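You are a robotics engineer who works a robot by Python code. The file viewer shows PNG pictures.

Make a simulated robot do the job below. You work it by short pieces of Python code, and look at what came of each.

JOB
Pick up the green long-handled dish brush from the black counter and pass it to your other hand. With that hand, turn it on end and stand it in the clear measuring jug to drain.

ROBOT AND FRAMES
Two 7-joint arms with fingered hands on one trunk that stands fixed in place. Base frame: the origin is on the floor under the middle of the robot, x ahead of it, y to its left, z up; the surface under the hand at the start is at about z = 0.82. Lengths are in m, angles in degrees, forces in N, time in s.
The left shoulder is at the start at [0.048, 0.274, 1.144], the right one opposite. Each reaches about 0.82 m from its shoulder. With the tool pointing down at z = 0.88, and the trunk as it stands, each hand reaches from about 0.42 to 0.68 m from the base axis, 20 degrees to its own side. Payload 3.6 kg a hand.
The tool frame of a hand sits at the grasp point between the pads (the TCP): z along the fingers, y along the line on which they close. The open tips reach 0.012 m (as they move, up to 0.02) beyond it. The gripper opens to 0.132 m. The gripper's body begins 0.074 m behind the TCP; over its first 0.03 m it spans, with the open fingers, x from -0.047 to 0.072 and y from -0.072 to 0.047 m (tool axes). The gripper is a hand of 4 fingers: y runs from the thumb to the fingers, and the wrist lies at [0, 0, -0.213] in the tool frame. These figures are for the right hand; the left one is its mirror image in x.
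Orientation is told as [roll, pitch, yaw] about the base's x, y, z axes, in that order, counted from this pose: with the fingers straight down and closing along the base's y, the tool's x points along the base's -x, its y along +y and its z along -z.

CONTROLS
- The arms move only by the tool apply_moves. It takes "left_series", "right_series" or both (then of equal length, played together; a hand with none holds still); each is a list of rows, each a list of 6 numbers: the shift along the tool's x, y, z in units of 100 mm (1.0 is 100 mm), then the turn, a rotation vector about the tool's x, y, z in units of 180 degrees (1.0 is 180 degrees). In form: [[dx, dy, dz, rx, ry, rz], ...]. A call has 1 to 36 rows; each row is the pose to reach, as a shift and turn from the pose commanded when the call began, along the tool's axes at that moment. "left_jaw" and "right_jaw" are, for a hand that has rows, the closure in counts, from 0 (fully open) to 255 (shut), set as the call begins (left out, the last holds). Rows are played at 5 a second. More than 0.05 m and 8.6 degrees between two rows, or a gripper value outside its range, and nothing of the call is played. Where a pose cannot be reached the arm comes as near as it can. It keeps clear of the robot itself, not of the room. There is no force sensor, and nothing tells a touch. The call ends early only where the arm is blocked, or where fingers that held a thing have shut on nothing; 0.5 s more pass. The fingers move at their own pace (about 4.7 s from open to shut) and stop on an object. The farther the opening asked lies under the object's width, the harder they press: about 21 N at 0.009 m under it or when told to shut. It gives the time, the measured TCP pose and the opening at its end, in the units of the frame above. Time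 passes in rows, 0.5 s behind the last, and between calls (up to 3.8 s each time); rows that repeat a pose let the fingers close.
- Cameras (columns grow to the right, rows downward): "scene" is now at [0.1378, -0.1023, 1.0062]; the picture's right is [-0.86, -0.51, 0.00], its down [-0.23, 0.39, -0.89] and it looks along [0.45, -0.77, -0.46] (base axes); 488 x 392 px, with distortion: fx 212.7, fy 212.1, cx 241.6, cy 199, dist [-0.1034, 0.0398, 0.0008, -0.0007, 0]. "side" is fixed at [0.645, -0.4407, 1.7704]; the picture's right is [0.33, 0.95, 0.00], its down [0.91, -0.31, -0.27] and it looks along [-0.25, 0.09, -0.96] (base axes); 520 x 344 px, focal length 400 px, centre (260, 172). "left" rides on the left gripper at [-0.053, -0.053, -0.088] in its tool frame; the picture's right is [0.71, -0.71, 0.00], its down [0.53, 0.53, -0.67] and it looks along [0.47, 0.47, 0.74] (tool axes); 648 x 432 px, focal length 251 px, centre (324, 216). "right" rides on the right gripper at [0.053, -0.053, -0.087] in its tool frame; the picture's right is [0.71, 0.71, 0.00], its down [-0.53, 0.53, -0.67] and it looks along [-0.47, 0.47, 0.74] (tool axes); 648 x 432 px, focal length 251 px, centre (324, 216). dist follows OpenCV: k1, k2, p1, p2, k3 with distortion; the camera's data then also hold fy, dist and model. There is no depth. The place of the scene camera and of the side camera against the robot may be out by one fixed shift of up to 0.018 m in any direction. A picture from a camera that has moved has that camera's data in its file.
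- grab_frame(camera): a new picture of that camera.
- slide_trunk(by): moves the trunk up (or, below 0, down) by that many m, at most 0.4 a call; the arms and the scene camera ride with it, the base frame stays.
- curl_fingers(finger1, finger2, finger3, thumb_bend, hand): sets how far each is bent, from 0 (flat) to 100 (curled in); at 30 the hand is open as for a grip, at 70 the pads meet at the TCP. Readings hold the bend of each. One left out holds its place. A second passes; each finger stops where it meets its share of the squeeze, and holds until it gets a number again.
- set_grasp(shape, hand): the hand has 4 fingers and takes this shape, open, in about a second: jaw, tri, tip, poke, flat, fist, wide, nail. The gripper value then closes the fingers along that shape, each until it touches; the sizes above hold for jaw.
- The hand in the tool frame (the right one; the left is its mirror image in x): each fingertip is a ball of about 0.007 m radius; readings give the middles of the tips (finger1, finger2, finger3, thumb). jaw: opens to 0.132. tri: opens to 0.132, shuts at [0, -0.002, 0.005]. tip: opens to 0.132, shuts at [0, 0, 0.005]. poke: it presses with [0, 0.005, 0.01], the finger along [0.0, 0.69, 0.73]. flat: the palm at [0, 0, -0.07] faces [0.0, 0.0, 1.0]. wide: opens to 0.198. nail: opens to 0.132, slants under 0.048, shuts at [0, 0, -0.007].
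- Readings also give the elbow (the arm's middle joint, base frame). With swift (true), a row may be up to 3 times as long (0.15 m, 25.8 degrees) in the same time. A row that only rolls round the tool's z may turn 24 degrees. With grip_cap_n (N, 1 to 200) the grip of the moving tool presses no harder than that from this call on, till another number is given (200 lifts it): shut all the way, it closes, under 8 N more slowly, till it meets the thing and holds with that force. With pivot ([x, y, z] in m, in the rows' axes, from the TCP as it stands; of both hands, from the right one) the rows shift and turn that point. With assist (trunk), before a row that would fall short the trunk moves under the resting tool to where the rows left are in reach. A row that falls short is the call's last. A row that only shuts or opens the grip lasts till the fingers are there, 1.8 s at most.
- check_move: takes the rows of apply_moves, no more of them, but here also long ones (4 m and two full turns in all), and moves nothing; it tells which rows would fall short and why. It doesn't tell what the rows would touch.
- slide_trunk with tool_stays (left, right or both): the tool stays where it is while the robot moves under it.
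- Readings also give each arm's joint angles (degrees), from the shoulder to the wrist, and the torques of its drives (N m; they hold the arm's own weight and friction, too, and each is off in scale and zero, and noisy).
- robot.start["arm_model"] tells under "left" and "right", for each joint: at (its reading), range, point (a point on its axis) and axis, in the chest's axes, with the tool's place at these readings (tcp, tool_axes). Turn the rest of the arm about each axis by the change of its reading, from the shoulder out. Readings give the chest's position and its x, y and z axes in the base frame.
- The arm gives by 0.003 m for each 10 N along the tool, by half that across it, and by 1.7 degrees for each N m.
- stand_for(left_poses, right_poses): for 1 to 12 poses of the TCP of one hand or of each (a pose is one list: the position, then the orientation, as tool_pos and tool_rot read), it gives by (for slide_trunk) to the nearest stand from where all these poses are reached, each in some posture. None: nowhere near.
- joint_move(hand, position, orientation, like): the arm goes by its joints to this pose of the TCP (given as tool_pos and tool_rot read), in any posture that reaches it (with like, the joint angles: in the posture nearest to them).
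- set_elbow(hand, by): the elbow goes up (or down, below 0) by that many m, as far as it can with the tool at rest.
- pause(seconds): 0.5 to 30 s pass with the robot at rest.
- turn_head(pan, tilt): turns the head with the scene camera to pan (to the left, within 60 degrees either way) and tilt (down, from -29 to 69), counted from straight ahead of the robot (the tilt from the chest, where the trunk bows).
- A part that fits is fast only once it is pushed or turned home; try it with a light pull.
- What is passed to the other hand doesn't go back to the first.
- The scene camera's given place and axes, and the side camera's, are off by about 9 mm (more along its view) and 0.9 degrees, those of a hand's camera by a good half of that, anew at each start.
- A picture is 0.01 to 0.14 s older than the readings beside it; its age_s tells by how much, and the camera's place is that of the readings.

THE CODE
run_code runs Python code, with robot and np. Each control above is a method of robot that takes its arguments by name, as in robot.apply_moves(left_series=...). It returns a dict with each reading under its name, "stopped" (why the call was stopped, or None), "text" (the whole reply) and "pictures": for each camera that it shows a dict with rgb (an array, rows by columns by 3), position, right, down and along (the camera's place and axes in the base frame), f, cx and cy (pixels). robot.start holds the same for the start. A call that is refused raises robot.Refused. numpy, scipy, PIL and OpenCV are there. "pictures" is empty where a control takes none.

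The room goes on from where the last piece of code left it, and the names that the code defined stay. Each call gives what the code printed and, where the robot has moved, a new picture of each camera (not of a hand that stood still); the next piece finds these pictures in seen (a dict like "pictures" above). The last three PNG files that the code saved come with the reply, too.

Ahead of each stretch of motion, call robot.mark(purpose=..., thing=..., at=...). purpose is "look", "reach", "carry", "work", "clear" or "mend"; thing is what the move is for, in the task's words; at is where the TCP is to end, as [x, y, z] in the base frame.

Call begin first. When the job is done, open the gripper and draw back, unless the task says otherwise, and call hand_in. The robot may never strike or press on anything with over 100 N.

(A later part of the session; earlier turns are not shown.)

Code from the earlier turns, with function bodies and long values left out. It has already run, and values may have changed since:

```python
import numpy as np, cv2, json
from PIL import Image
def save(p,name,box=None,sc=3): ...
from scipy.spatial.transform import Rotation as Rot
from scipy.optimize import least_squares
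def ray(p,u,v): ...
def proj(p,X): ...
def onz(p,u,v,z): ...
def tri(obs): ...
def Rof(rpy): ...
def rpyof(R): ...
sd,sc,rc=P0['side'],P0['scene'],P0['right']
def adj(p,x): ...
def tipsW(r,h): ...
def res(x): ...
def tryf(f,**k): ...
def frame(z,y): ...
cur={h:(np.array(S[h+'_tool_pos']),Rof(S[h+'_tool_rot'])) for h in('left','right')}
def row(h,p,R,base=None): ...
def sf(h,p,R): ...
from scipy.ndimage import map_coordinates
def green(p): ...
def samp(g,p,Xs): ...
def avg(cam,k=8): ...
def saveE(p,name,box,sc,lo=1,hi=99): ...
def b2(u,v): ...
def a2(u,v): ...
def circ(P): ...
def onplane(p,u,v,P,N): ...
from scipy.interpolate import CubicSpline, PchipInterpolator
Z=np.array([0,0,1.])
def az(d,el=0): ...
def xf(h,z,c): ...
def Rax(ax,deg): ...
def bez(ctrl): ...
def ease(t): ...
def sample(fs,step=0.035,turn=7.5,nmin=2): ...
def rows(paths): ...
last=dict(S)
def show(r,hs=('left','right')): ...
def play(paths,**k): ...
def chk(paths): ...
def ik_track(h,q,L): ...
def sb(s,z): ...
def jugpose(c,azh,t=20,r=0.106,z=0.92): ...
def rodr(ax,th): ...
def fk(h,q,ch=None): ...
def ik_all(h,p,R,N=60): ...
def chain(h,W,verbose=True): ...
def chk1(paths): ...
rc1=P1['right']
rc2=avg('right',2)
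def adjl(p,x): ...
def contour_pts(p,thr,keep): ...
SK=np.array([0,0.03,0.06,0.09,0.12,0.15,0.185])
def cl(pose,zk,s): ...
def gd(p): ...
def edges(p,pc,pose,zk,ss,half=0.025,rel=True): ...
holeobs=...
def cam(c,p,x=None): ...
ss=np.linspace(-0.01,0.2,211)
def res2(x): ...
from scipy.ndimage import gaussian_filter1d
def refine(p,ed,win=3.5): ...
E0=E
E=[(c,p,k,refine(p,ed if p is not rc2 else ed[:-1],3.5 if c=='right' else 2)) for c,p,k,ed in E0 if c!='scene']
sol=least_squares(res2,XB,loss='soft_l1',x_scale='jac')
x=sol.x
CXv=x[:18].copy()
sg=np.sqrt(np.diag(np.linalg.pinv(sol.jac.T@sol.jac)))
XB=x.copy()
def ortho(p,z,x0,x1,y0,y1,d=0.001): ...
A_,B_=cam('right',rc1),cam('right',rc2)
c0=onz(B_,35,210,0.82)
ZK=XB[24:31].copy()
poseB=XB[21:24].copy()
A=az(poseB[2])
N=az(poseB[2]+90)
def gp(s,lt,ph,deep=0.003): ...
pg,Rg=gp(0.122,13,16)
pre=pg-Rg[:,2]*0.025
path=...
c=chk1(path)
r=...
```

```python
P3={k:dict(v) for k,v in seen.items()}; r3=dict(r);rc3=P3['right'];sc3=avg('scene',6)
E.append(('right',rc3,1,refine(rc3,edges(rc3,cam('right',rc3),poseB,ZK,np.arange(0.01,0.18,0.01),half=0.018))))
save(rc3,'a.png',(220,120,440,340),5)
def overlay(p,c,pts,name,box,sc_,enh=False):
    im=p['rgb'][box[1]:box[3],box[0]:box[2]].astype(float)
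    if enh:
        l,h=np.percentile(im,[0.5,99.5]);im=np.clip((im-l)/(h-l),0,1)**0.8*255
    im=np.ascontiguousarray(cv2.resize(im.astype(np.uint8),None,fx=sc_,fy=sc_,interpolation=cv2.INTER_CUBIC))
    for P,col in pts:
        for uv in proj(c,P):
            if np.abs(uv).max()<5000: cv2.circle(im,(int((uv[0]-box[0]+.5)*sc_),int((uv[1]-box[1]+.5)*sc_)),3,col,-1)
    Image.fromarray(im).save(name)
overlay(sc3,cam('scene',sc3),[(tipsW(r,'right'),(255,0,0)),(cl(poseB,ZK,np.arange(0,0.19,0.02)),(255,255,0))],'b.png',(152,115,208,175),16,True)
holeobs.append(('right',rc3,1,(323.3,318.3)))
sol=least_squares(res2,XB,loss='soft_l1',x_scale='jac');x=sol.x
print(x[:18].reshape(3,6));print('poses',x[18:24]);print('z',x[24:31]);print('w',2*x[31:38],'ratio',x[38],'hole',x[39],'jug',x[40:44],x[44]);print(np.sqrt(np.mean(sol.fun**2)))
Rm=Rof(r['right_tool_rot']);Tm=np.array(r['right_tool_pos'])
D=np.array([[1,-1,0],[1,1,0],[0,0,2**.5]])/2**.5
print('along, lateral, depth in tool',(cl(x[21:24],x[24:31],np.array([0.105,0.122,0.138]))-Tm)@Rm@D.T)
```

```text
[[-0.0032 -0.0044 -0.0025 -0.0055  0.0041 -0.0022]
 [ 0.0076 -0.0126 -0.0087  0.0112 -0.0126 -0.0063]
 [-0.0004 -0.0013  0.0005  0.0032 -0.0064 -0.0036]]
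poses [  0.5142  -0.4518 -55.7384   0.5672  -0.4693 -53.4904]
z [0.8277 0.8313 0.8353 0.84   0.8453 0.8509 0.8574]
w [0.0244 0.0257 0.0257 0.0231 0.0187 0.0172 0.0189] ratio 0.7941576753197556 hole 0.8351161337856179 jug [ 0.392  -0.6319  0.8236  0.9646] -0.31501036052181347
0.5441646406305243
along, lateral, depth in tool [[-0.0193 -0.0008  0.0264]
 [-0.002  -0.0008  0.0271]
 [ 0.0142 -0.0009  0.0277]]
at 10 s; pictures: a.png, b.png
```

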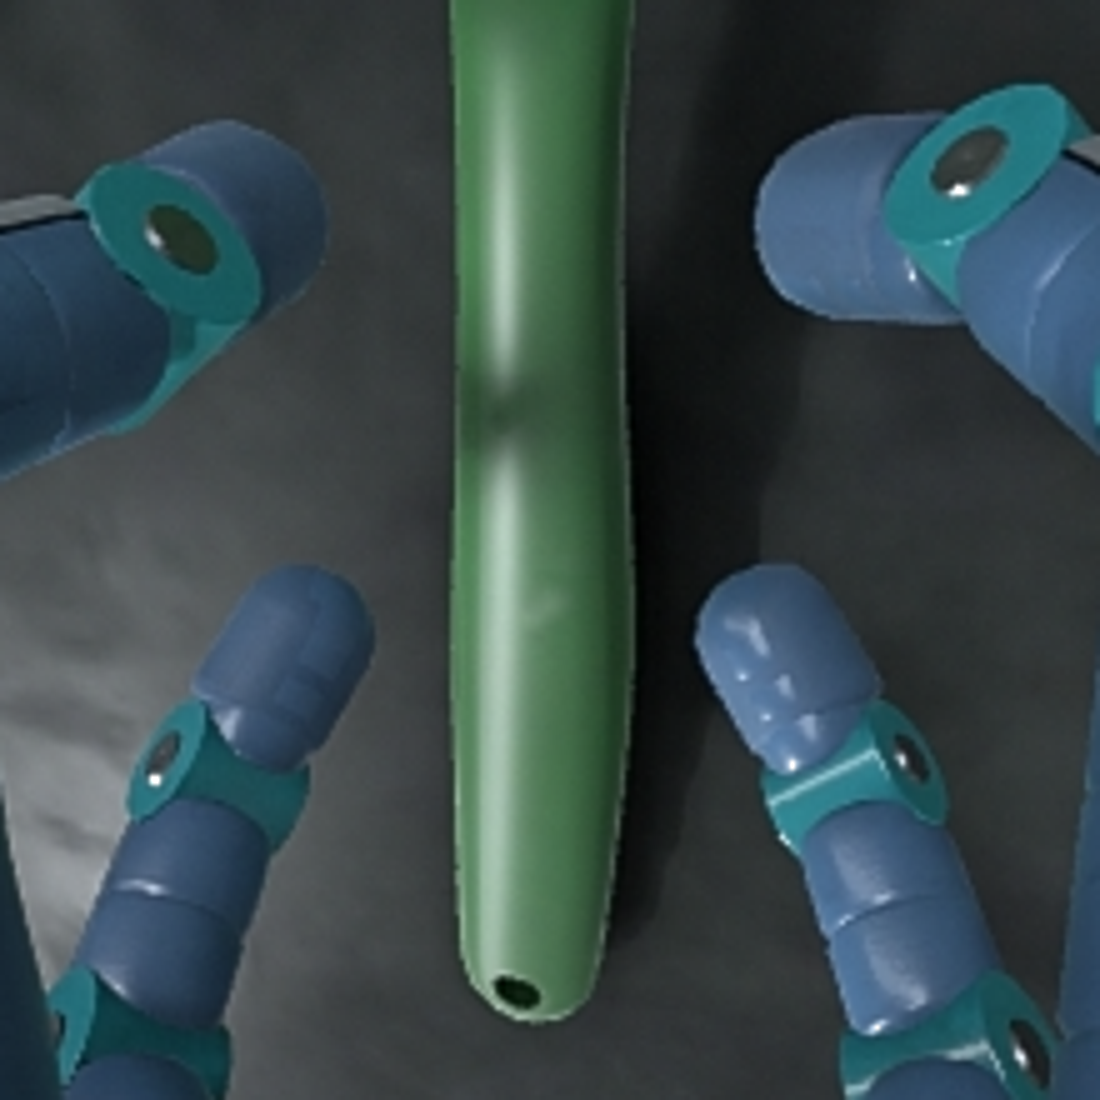

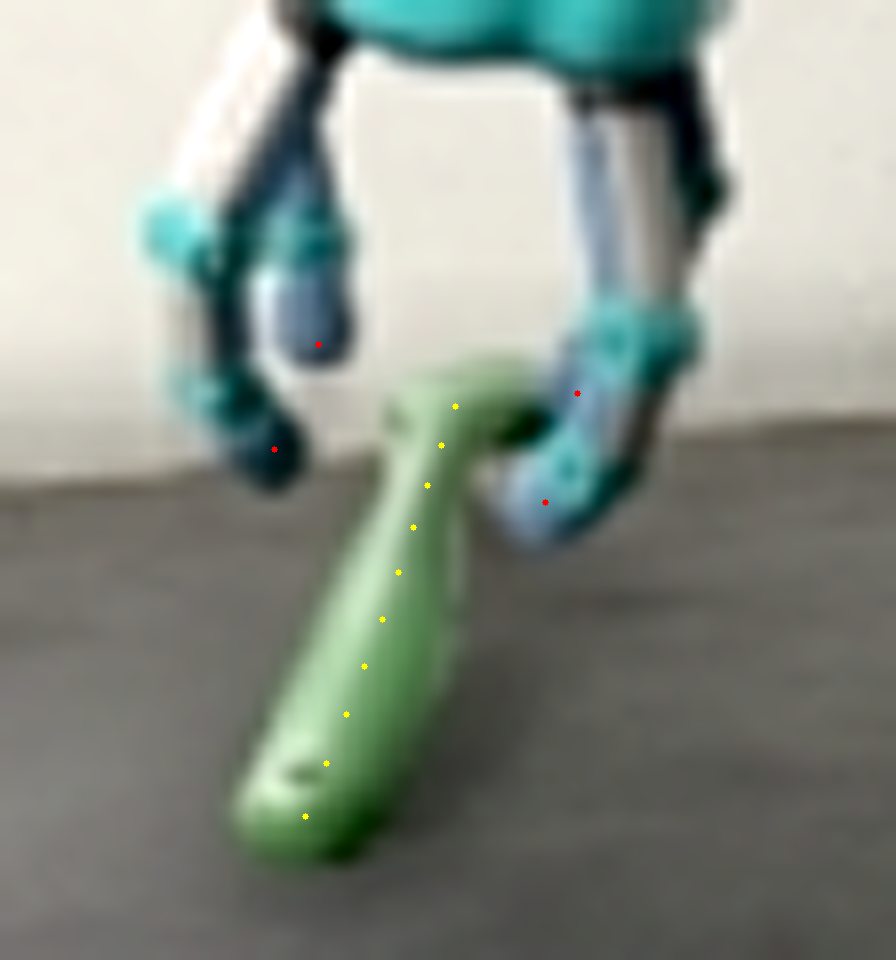

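```python
XB=x.copy();CXv=x[:18].copy();ZK=XB[24:31].copy();WK=2*XB[31:38];poseB=XB[21:24].copy()
pg=cur['right'][0]+Rg@(D.T@np.array([0,-0.0005,0.0253]))
path=sample({'right':bez([cur['right'],(pg,Rg)])},step=0.012)
robot.mark(purpose='mend',thing='green dish brush',at=[float(v) for v in pg])
r=play(path,right_jaw=160)
pre_close=r['pictures']['right']
r=play({'right':[cur['right']]},right_jaw=255,grip_cap_n=5)
save(np.hstack([pre_close['rgb'][100:340,220:440],r['pictures']['right']['rgb'][100:340,220:440]]),'a.png',None,3.5)
```

```text
right rows 3 err [ 0.0006 -0.0004 -0.0001] 0.2
stopped None clock 11.3 chest [0.0099, -0.0003, 1.1162]
right
  ('tool_pos', [0.6409, -0.5693, 0.848])
  ('tool_rot', [-20.4, -2.1, 82.8])
  ('grip_width', 0.048)
  ('bend', [55.0, 56.0, 55.0, 56.0])
  ('fingertips', [[0.0303, 0.0002, 0.0055], [0.0001, 0.0307, 0.0046], [-0.0306, 0.0001, 0.0053], [-0.0006, -0.0313, 0.0049]])
  ('joint angles', [65.7, 52.4, -47.9, 26.2, -100.1, 66.2, -9.7])
  ('joint torques', [13.69, 7.89, 3.44, 1.54, -0.09, -0.29, 0.05])
  ('elbow', [0.297, -0.4626, 1.0782])
Traceback (most recent call last):
  File "code21", line 7, in <module>
    pre_close=r['pictures']['right']
              ~~~~~~~~~~~~~^^^^^^^^^
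KeyError: 'right'
at 11 s; pictures: scene, right, side
```

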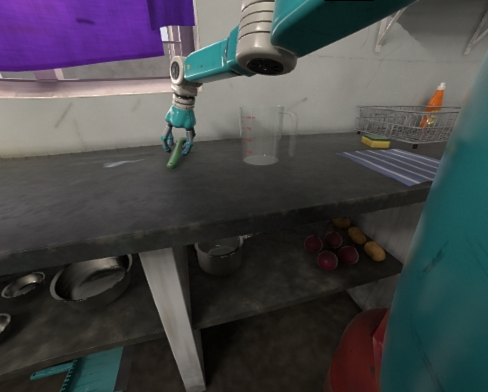

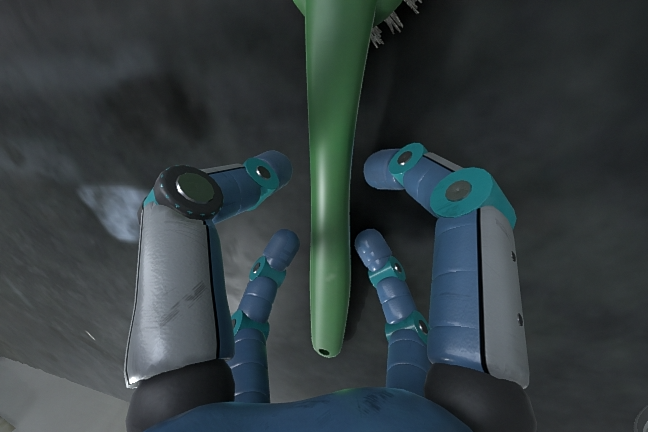

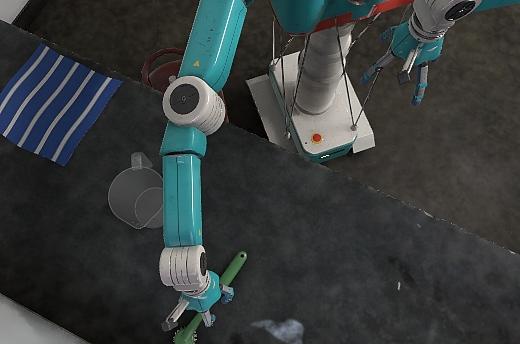

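```python
rc4=dict(seen['right']);r4=dict(r)
r=play({'right':[cur['right']]},right_jaw=255,grip_cap_n=5)
def grab(c): return robot.grab_frame(camera=c)['pictures'][c]
rc5=grab('right')
save(np.hstack([rc4['rgb'][100:380,220:440],rc5['rgb'][100:380,220:440]]),'a.png',None,3.5)
```

```text
right rows 1 err [ 0.0002  0.0011 -0.0012] 0.2
stopped None clock 13.0 chest [0.0099, -0.0003, 1.1162]
right
  ('tool_pos', [0.6405, -0.5678, 0.8469])
  ('tool_rot', [-20.4, -2.1, 82.8])
  ('grip_width', 0.0222)
  ('bend', [64.0, 64.0, 63.0, 64.0])
  ('fingertips', [[0.0165, 0.0004, 0.0047], [0.0006, 0.0185, 0.0055], [-0.0179, 0.0009, 0.0045], [0.0003, -0.0161, 0.0047]])
  ('joint angles', [65.4, 52.7, -47.9, 26.8, -100.1, 66.1, -9.3])
  ('joint torques', [14.38, 7.17, 3.77, 1.17, 0.0, -0.33, 0.01])
  ('elbow', [0.2977, -0.4634, 1.0744])
at 13 s; pictures: scene, right, side, a.png
```

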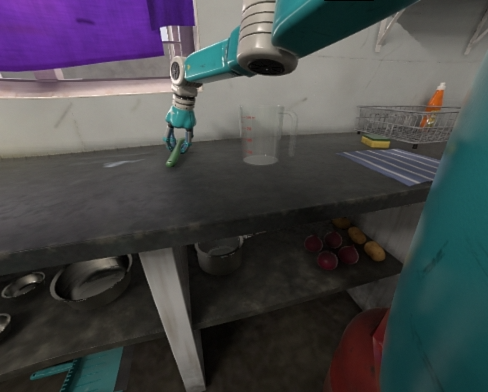

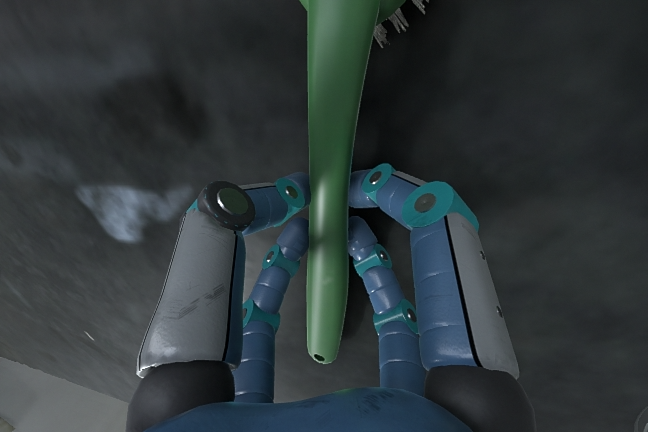

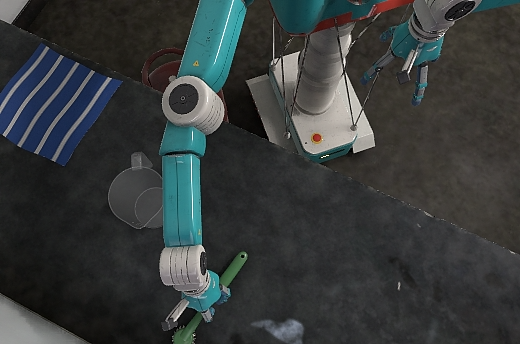

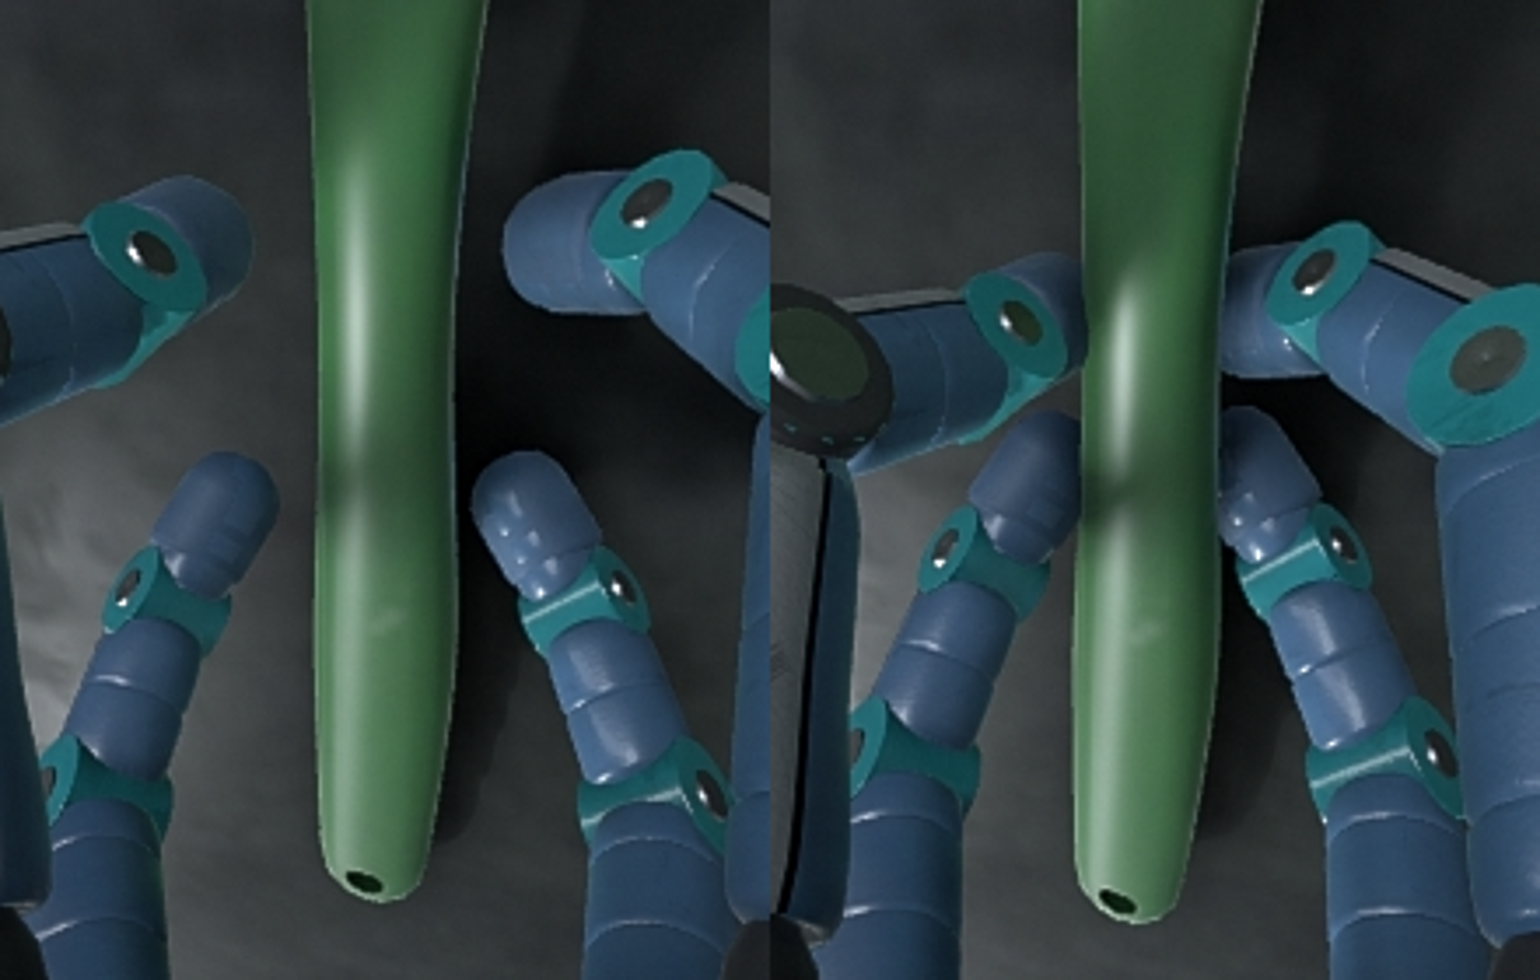

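```python
p=cur['right'][0]+np.array([-0.006,0.004,0.035])
path=sample({'right':bez([cur['right'],(p,Rg)])},step=0.010)
robot.mark(purpose='carry',thing='green dish brush',at=[0.58,-0.22,1.03])
r=play(path)
rc6=grab('right');r6=dict(r)
save(np.hstack([rc5['rgb'][100:400,220:440],rc6['rgb'][100:400,220:440]]),'a.png',None,3.2)
saveE(avg('scene',4),'b.png',(152,110,208,175),14)
```

```text
right rows 5 err [-0.0006  0.0001 -0.001 ] 0.2
stopped None clock 14.5 chest [0.0099, -0.0004, 1.1162]
right
  ('tool_pos', [0.6337, -0.5648, 0.8821])
  ('tool_rot', [-20.4, -2.1, 82.8])
  ('grip_width', 0.0143)
  ('bend', [68.0, 71.0, 70.0, 66.0])
  ('fingertips', [[0.0113, 0.0002, 0.0034], [0.0004, 0.0076, 0.0022], [-0.0087, 0.0001, 0.002], [-0.0007, -0.0099, 0.0032]])
  ('joint angles', [65.0, 58.2, -48.1, 37.6, -100.3, 69.9, -3.0])
  ('joint torques', [13.99, 7.28, 4.81, 0.93, 0.01, -0.35, -0.04])
  ('elbow', [0.2815, -0.4826, 1.0907])
at 14 s; pictures: scene, right, side, a.png, b.png
```

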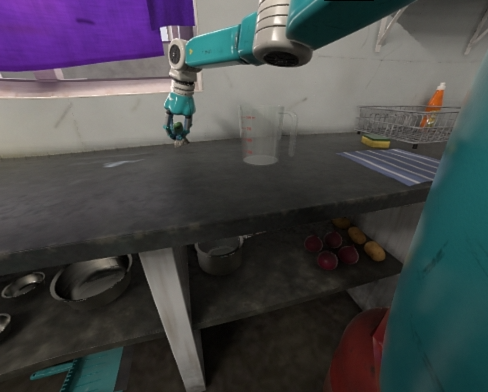

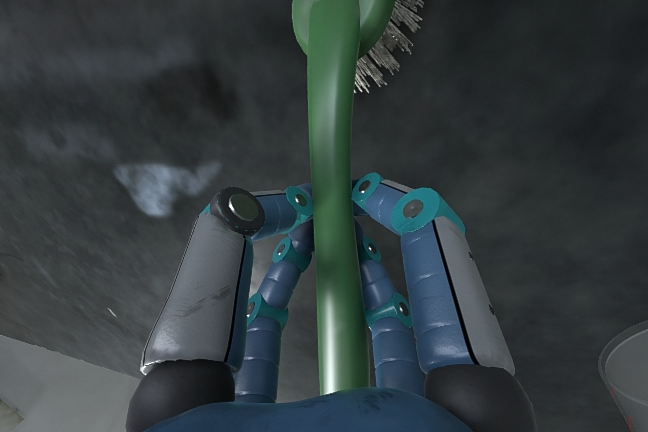

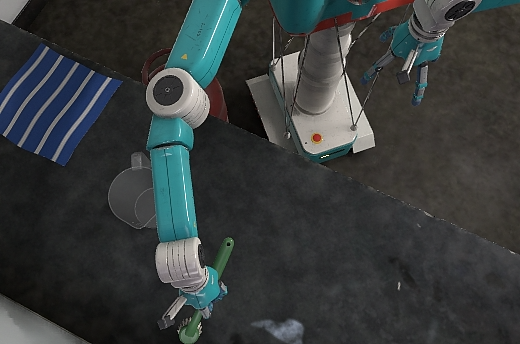

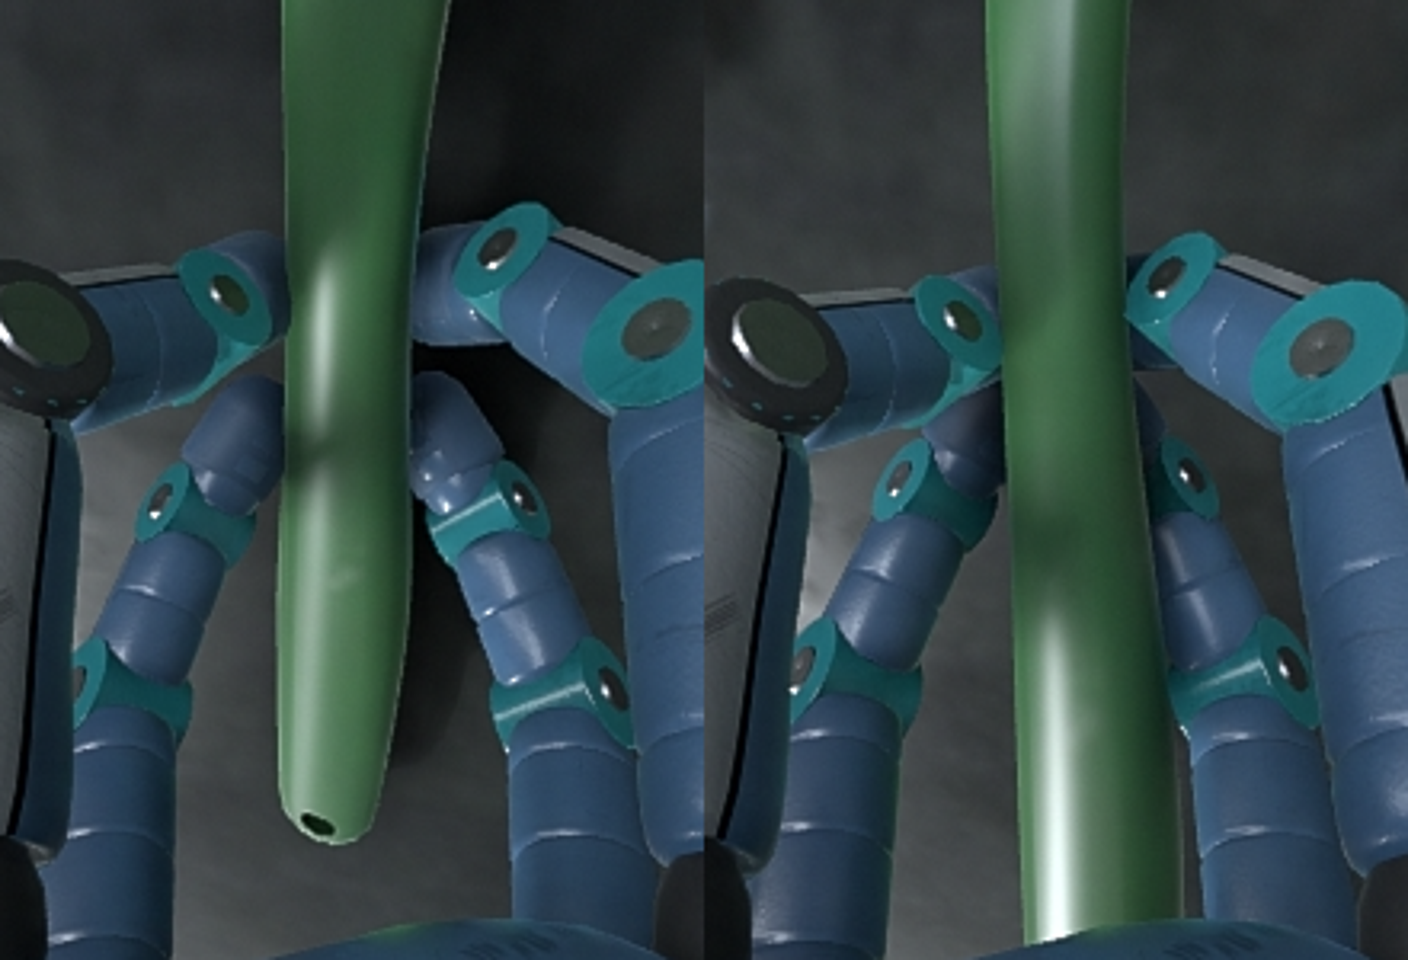

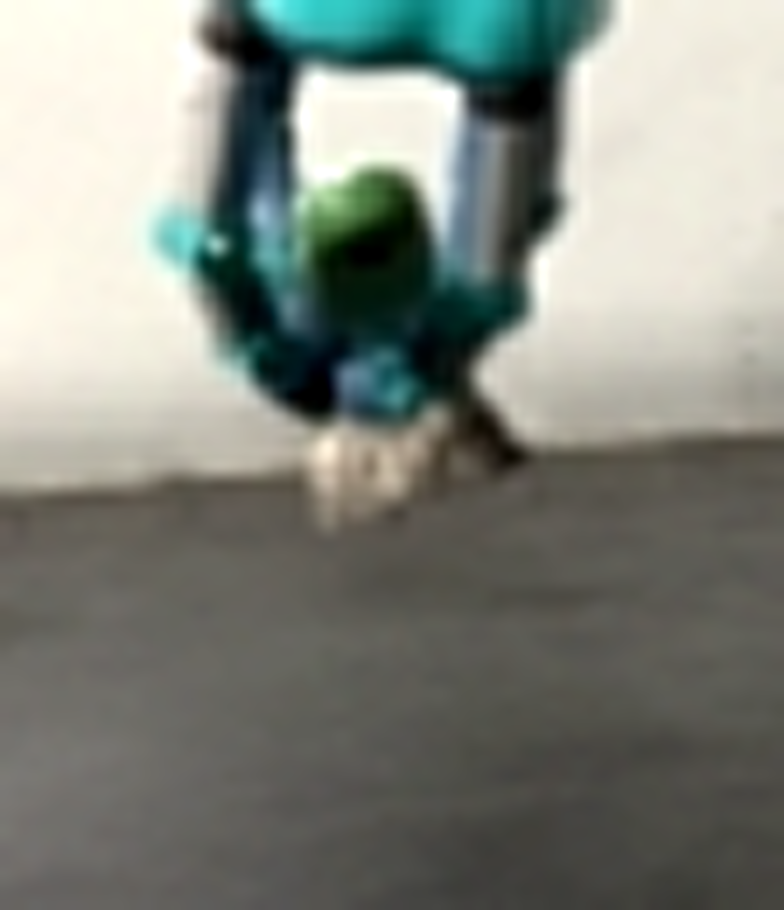

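```python
sd6=avg('side',3);sc6=avg('scene',6);rc6=grab('right')
save(sd6,'a.png',(150,225,260,344),8)
save(rc6,'b.png',(220,0,480,270),4)
print(robot.grab_frame(camera='right')['text'])
```

```text
taken
at 14 s; pictures: a.png, b.png
```

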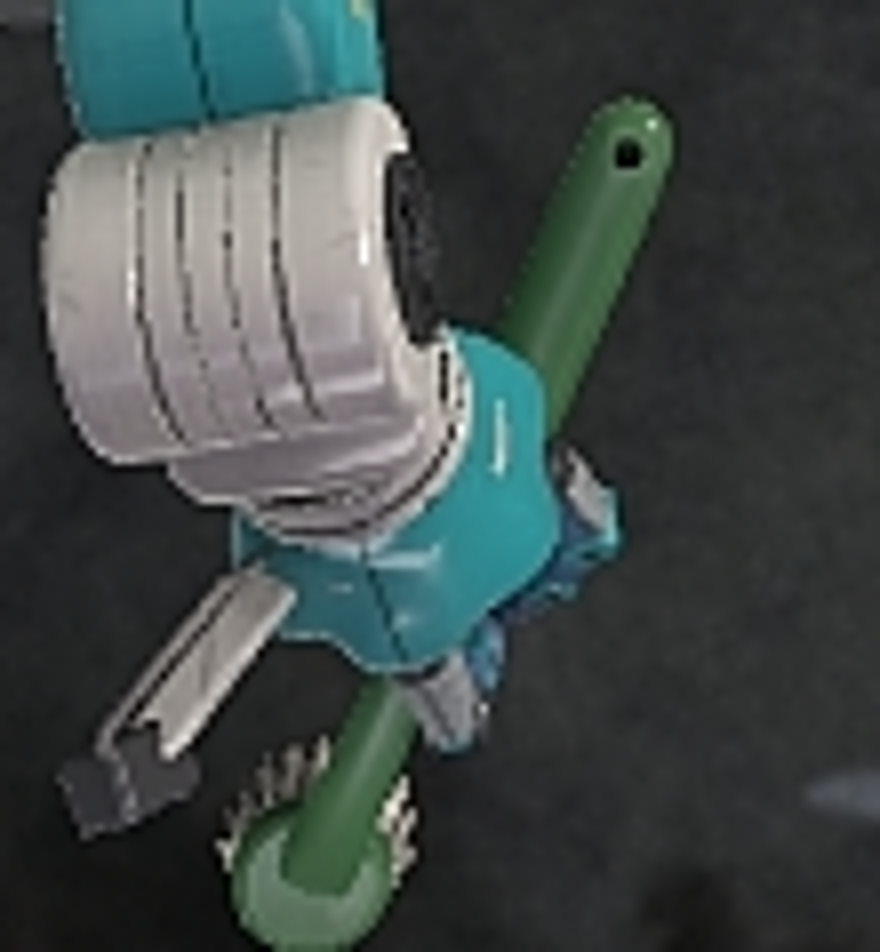

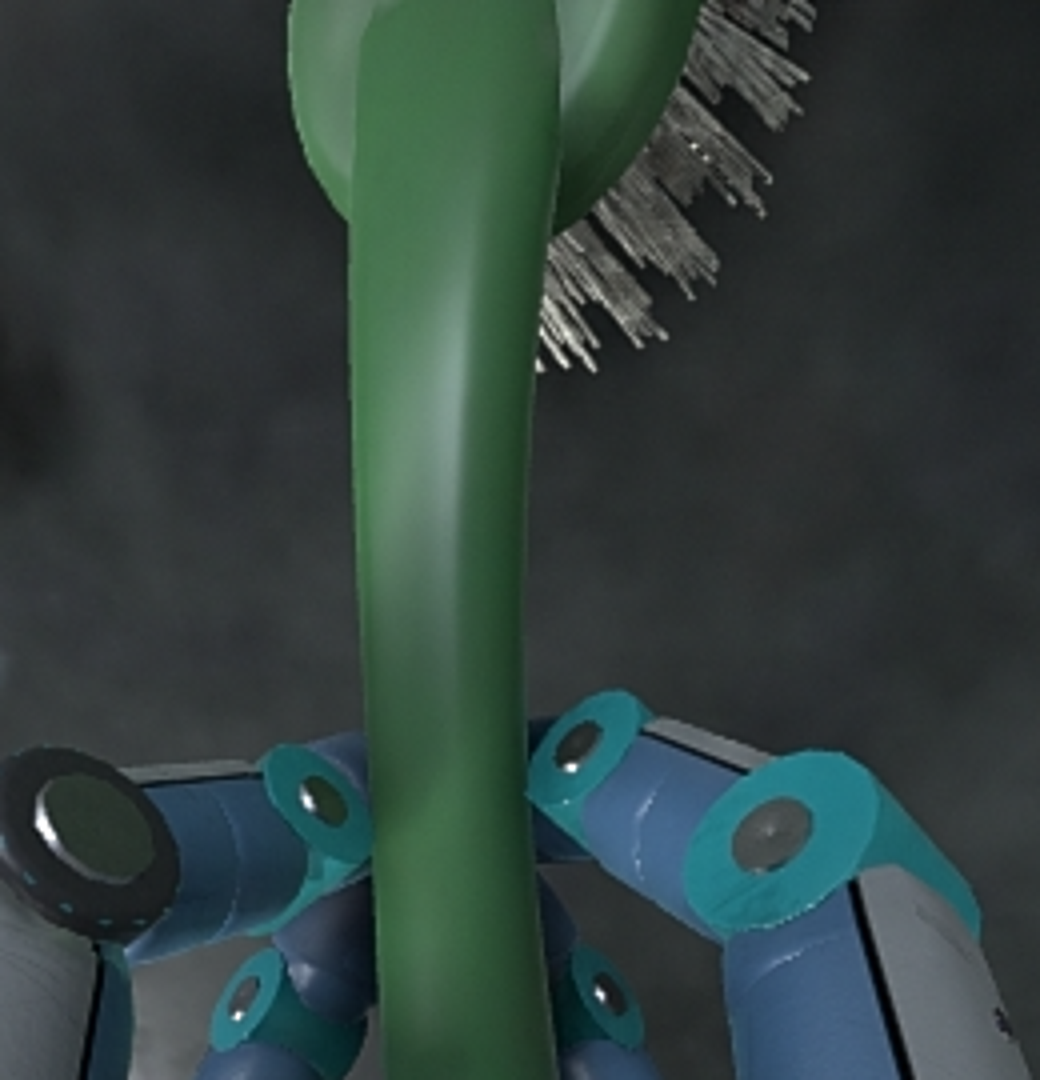

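```python
# brush frame: x from the hole toward the head, z up as it lay on the counter, origin at the hole's centre
zc=CubicSpline(SK,ZK-ZK[0],bc_type='natural');wc=CubicSpline(SK,WK/2,bc_type='natural')
def bpts(B,s): s=np.atleast_1d(s);return np.c_[s,0*s,zc(s)]@B[1].T+B[0]
def ring(B,x,z,r,k=24): t=np.linspace(0,2*np.pi,k,endpoint=False);return np.c_[x+r*np.cos(t),r*np.sin(t),z+0*t]@B[1].T+B[0]
B0=(np.r_[XB[18:20],ZK[0]],Rax(Z,XB[20]))
Cs,Cc=cam('side',sd),cam('scene',sc)
dc,_=tri([(Cs,165+160/9-.5,220+797/9-.5),(cam('right',rc),40+228/6-.5,110+270/6-.5)]);dcb=B0[1].T@(dc-B0[0]);print('disc top centre',dc,dcb)
dcb[1]=0
def model(B): return [(bpts(B,np.arange(0,0.19,0.02)),(255,255,0)),(ring(B,dcb[0],dcb[2]-0.003,0.021),(255,0,255)),(ring(B,dcb[0],-0.007,0.026),(0,255,255))]
e,_=tri([(Cs,150+630/8-.5,225+145/8-.5),(Cc,152+365/14-.5,110+225/14-.5)]);print('end',e,_)
def tube_res(B,C,ed,wid=True):
    L=bpts(B,ss);N=B[1][:,1];U=B[1]@az(180,82);w=wc(ss);ratio=0.8
    d=L-C['position'];m=np.stack([d@U,-d@N],1);m/=np.linalg.norm(m,axis=1)[:,None]
    den=np.sqrt(m[:,0]**2+(ratio*m[:,1])**2)
    off=(np.outer(m[:,0]/den,N)+np.outer(ratio**2*m[:,1]/den,U))*w[:,None]
    A_,B_=proj(C,L+off),proj(C,L-off);M=(A_+B_)/2;r=[]
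    for e0,e1 in ed:
        e0,e1=np.array(e0),np.array(e1)
        i=np.argmin(np.linalg.norm(M-(e0+e1)/2,axis=1));i=min(max(i,1),209)
        t=M[i+1]-M[i-1];t/=np.linalg.norm(t);nn=np.array([-t[1],t[0]])
        r.append(((e0+e1)/2-M[i])@nn/1.5)
        if wid: r.append((abs((e1-e0)@nn)-abs((A_[i]-B_[i])@nn))/1.5)
    return r
def fitB(Bi,pts,eds):
    def mk(x): return (Bi[0]+x[:3],Rot.from_rotvec(x[3:]).as_matrix()@Bi[1])
    def f(x):
        B=mk(x);r=list(x[3:]/0.3)
        for C,Pb,uv,sg in pts: r+=list((proj(C,B[0]+B[1]@np.array(Pb))[0]-uv)/sg)
        for C,ed,wid in eds: r+=tube_res(B,C,ed,wid)
        return np.array(r)
    s=least_squares(f,np.zeros(6),loss='soft_l1',x_scale=[.01]*3+[.1]*3);print('rms',np.sqrt(np.mean(s.fun**2)).round(2));return mk(s.x)
def edgesB(p,C,B,sl,half=0.018,win=3.5):
    g=green(p);out=[]
    for s in sl:
        c=bpts(B,[s,s+0.002]);uv=proj(C,c);t=uv[1]-uv[0];t/=np.linalg.norm(t);nn=np.array([-t[1],t[0]])
        L=half*C['f']/((c[0]-C['position'])@C['along'])
        ts=np.arange(-L,L,0.1);Q=uv[0]+ts[:,None]*nn
        v=map_coordinates(g,[Q[:,1],Q[:,0]],order=1)>0.17
        if v.any(): out.append((Q[v][0],Q[v][-1]))
    return refine(p,out,win)
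C6=cam('right',rc6)
def q4(u,v): return np.array([220+u/4-.5,v/4-.5])
ed6=[(q4(352,300),q4(543,300)),(q4(357,500),q4(527,500)),(q4(363,650),q4(524,650)),(q4(375,850),q4(530,850)),(q4(384,1070),q4(553,1070)),((318.8,330),(364,330)),((319.8,380),(368.8,380))]
B6=fitB((e,Rax(Z,-50)@Rax([0,1,0],25)),[(Cs,(0,0,0.008),(150+628/8-.5,225+153/8-.5),.7),(Cc,(0,0,0),(152+365/14-.5,110+225/14-.5),1),(Cs,dcb,(150+312/8-.5,225+886/8-.5),1)],[(C6,ed6,True)])
print(B6[0],Rot.from_matrix(B6[1]).as_euler('ZYX',degrees=True),'lowest',ring(B6,dcb[0],-0.007,0.026)[:,2].min())
Rm=Rof(r6['right_tool_rot']);Tm=np.array(r6['right_tool_pos'])
print((bpts(B6,[0,0.1,0.12,0.14,0.16])-Tm)@Rm@D.T)
overlay(rc6,C6,model(B6),'a.png',(200,0,480,400),2.5)
overlay(sc6,Cc,model(B6),'b.png',(152,110,208,175),14,True)
overlay(rc,cam('right',rc),model(B0),'c.png',(40,110,280,200),6)
```

```text
disc top centre [ 0.6341 -0.6249  0.8522] [0.2106 0.0017 0.0245]
end [ 0.541  -0.4866  0.9275] [0.000784587617546491, 0.0007845876175463432]
rms 1.19
[ 0.5406 -0.4868  0.9262] [-46.8783  23.4638 -25.7306] lowest 0.8219242917536007
[[-0.105   0.0098 -0.0746]
 [-0.0184  0.0054 -0.0228]
 [-0.0007  0.004  -0.0129]
 [ 0.017   0.0025 -0.0031]
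 [ 0.0348  0.0011  0.0068]]
at 14 s; pictures: a.png, b.png, c.png
```

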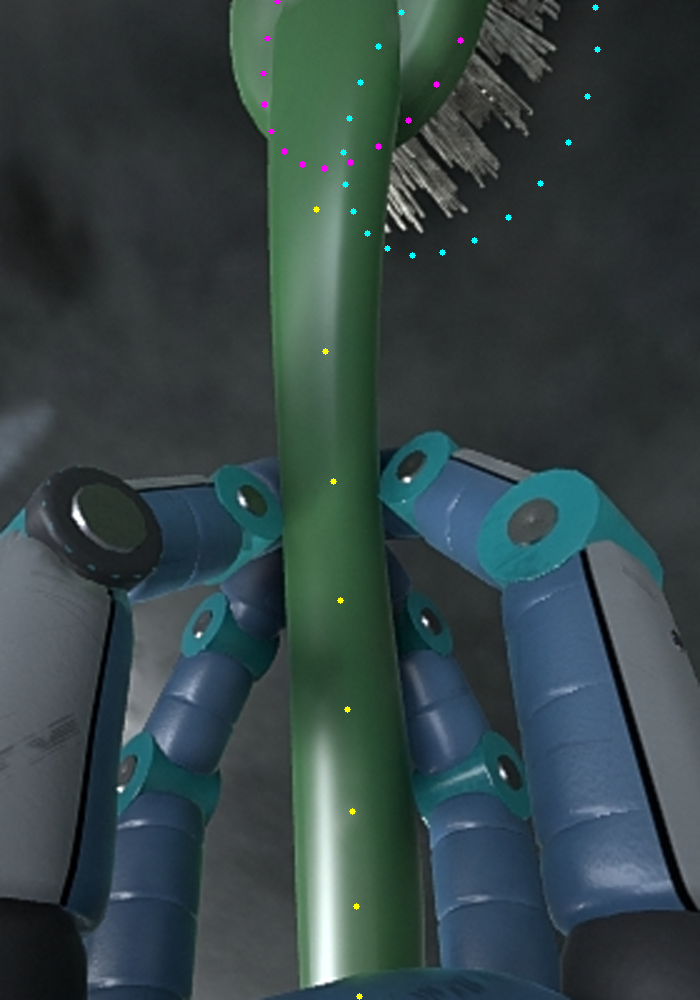

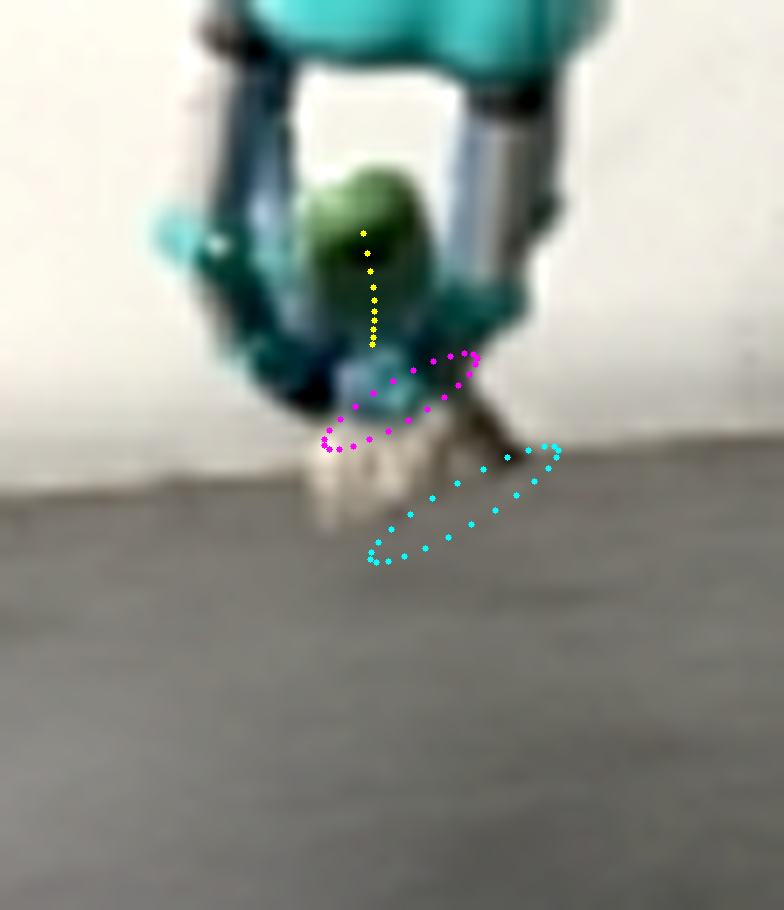

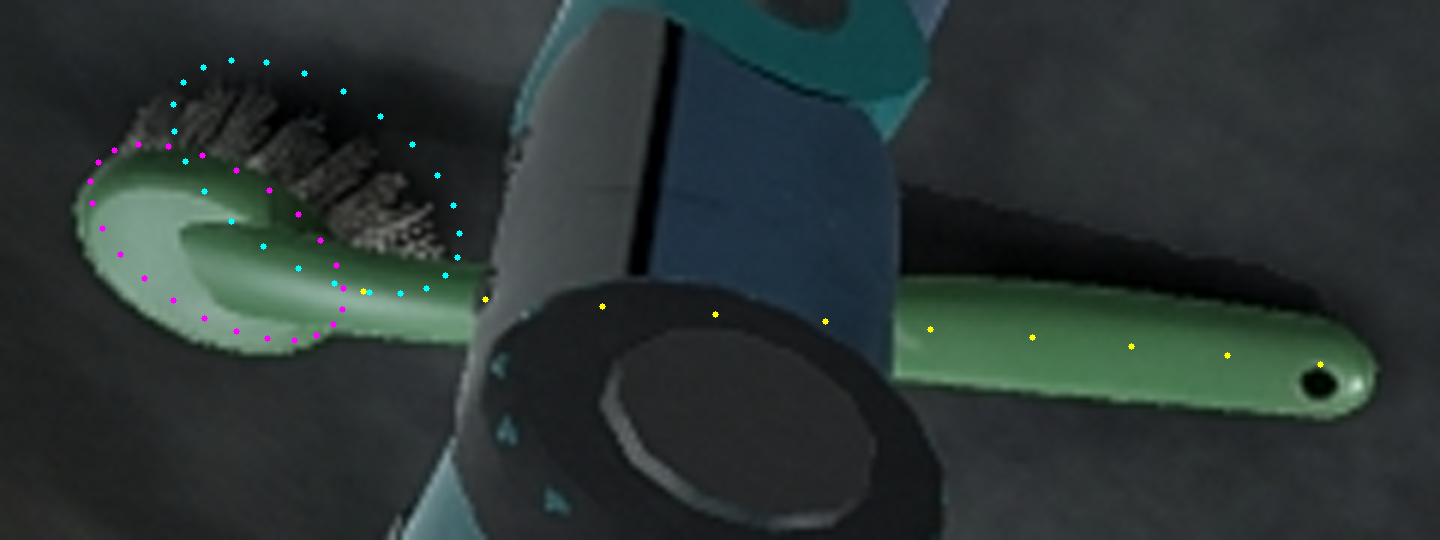

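```python
N=az(-47+90)
p=cur['right'][0]+np.array([-0.008,0.008,0.008]);R=Rax(N,-9)@cur['right'][1]
path=sample({'right':bez([cur['right'],(p,R)])},step=0.010,turn=3)
robot.mark(purpose='carry',thing='green dish brush',at=[0.58,-0.22,1.03])
r=play(path)
rc7=grab('right');r7=dict(r)
save(np.hstack([rc6['rgb'][0:400,200:460],rc7['rgb'][0:400,200:460]]),'a.png',None,2.6)
saveE(avg('scene',4),'b.png',(152,105,208,170),14)
```

```text
right rows 4 err [ 0.0003 -0.0005 -0.0003] 0.25
stopped None clock 15.8 chest [0.0099, -0.0004, 1.1162]
right
  ('tool_pos', [0.6266, -0.5574, 0.8908])
  ('tool_rot', [-27.3, 3.6, 82.7])
  ('grip_width', 0.0137)
  ('bend', [69.0, 71.0, 70.0, 66.0])
  ('fingertips', [[0.0099, 0.0002, 0.0033], [0.0004, 0.0076, 0.0022], [-0.0089, 0.0001, 0.0033], [-0.0007, -0.0085, 0.003]])
  ('joint angles', [58.0, 66.8, -49.3, 60.6, -107.2, 63.2, 12.5])
  ('joint torques', [12.28, 8.9, 6.54, 0.92, -0.11, -0.37, -0.03])
  ('elbow', [0.2397, -0.524, 1.0883])
at 16 s; pictures: scene, right, side, a.png, b.png
```

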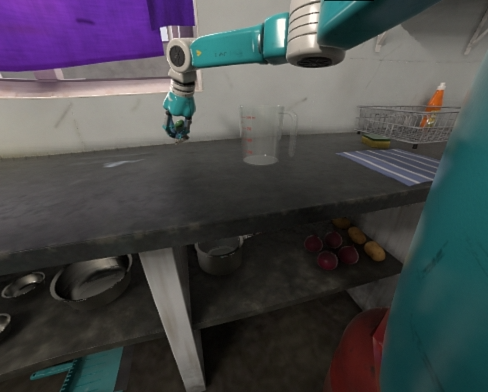

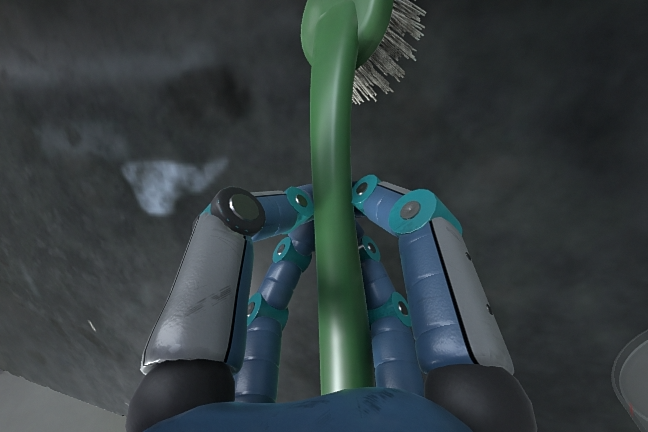

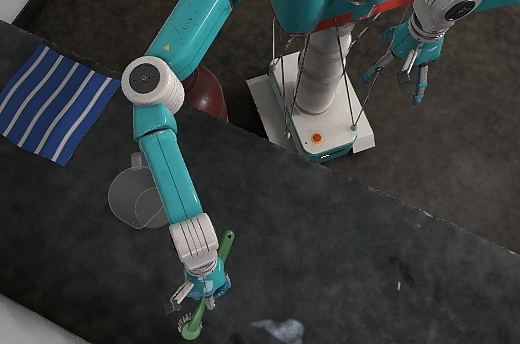

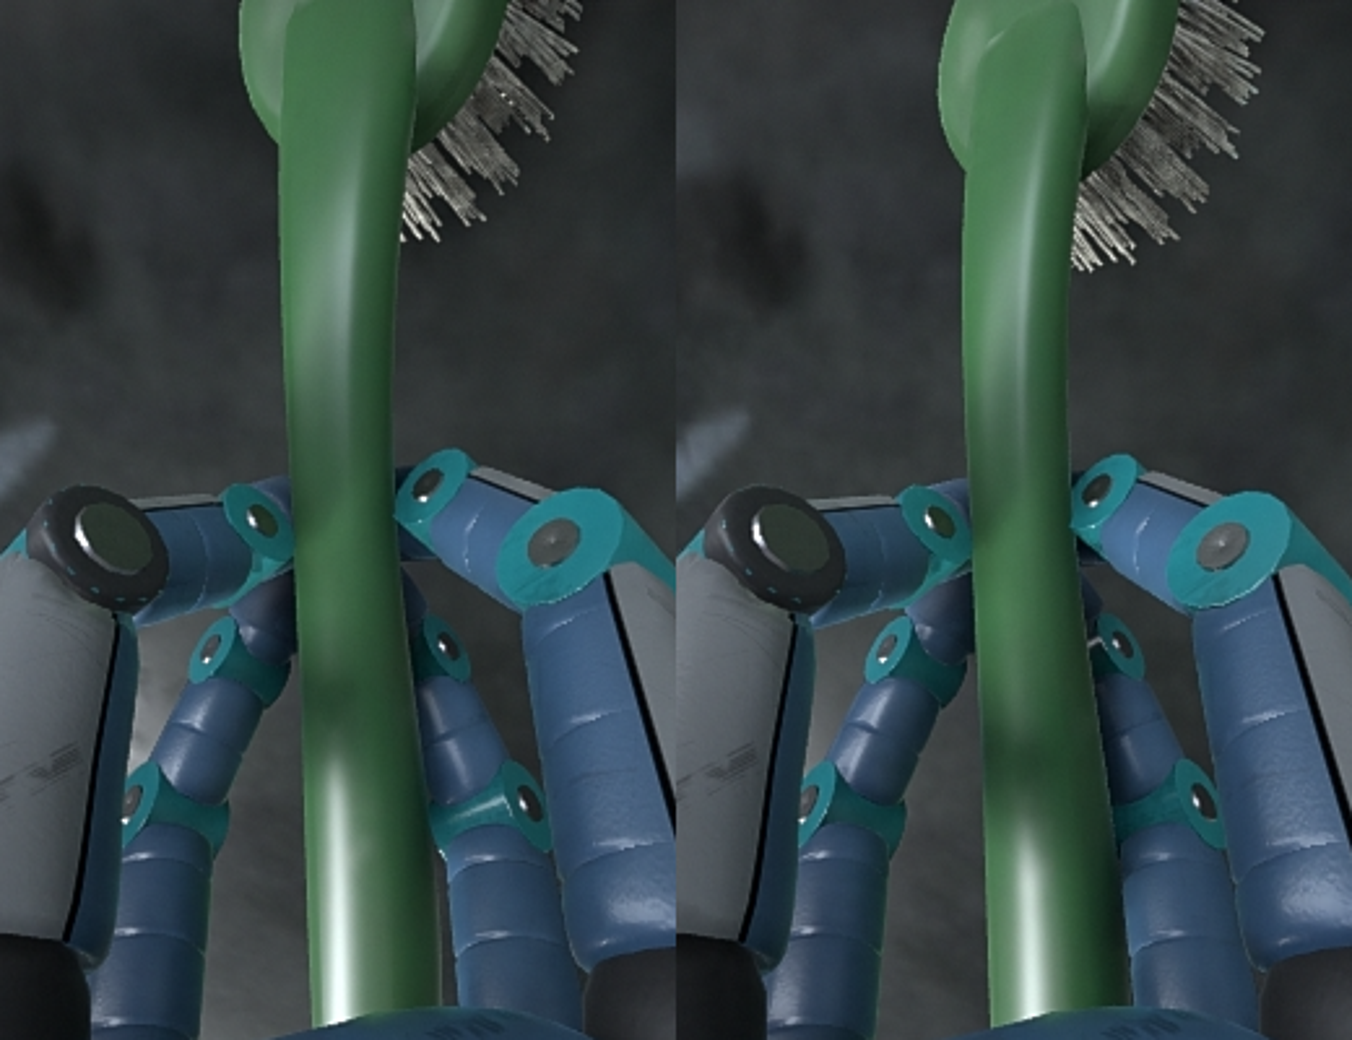

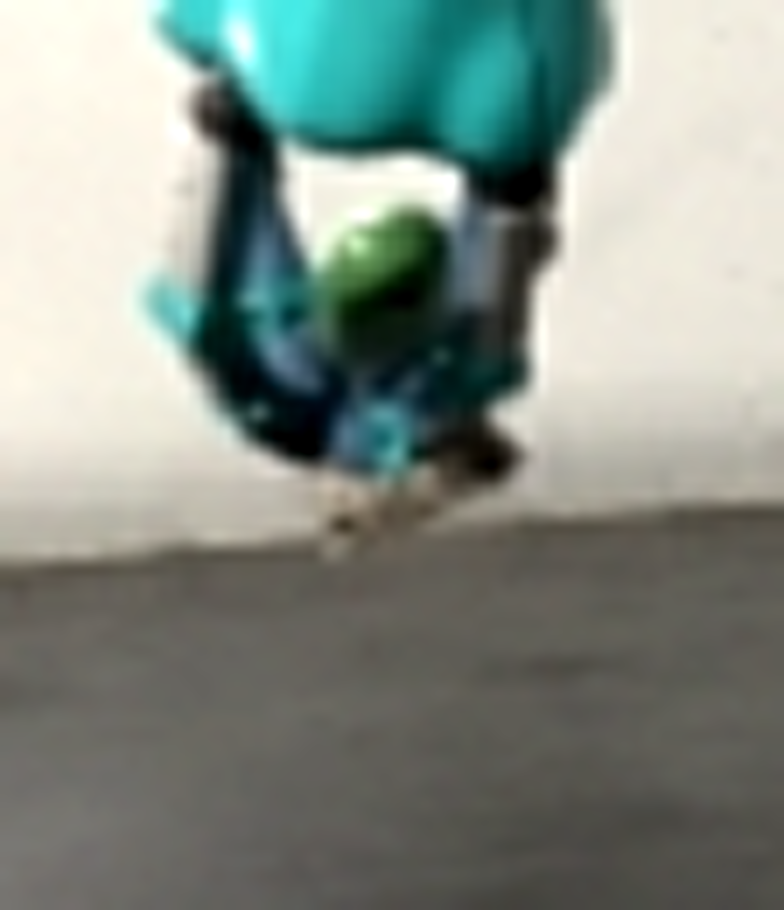

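```python
r=robot.pause(seconds=1.5);last.update(r);show(r,('right',))
rc8=grab('right');r8=dict(r)
save(np.hstack([rc7['rgb'][0:400,200:460],rc8['rgb'][0:400,200:460]]),'a.png',None,2.6)
sc8=avg('scene',4);sd8=avg('side',3)
saveE(sc8,'b.png',(152,105,208,170),14)
save(sd8,'c.png',(150,220,260,344),8)
def mstat(p,box=None):
    m=green(p)>0.2;ys,xs=np.nonzero(m);return m.sum(),xs.mean().round(2),ys.mean().round(2)
def brist(p):
    im=p['rgb'][:140,340:460].astype(float);m=(im.mean(2)>110)&(green(p)[:140,340:460]<0.1);ys,xs=np.nonzero(m);return m.sum(),xs.mean().round(1),ys.mean().round(1),ys.max()
for p in(rc6,rc7,rc8): print(mstat(p),brist(p))
```

```text
stopped None clock 17.3 chest [0.0099, -0.0003, 1.1162]
right
  ('tool_pos', [0.6265, -0.5573, 0.8909])
  ('tool_rot', [-27.3, 3.6, 82.7])
  ('grip_width', 0.0137)
  ('bend', [70.0, 71.0, 70.0, 66.0])
  ('fingertips', [[0.0099, 0.0002, 0.0033], [0.0004, 0.0076, 0.0022], [-0.0089, 0.0001, 0.0033], [-0.0007, -0.0085, 0.003]])
  ('joint angles', [58.0, 66.7, -49.2, 60.5, -107.2, 63.3, 12.4])
  ('joint torques', [12.65, 8.47, 6.23, 0.77, -0.18, -0.43, 0.02])
  ('elbow', [0.2389, -0.5265, 1.0875])
(np.int64(21891), np.float64(341.25), np.float64(181.89)) (np.int64(279), np.float64(31.4), np.float64(68.5), np.int64(92))
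(np.int64(22281), np.float64(342.08), np.float64(186.43)) (np.int64(552), np.float64(41.7), np.float64(65.2), np.int64(104))
(np.int64(22261), np.float64(342.36), np.float64(187.93)) (np.int64(460), np.float64(36.4), np.float64(71.6), np.int64(105))
at 17 s; pictures: scene, side, a.png, b.png, c.png
```

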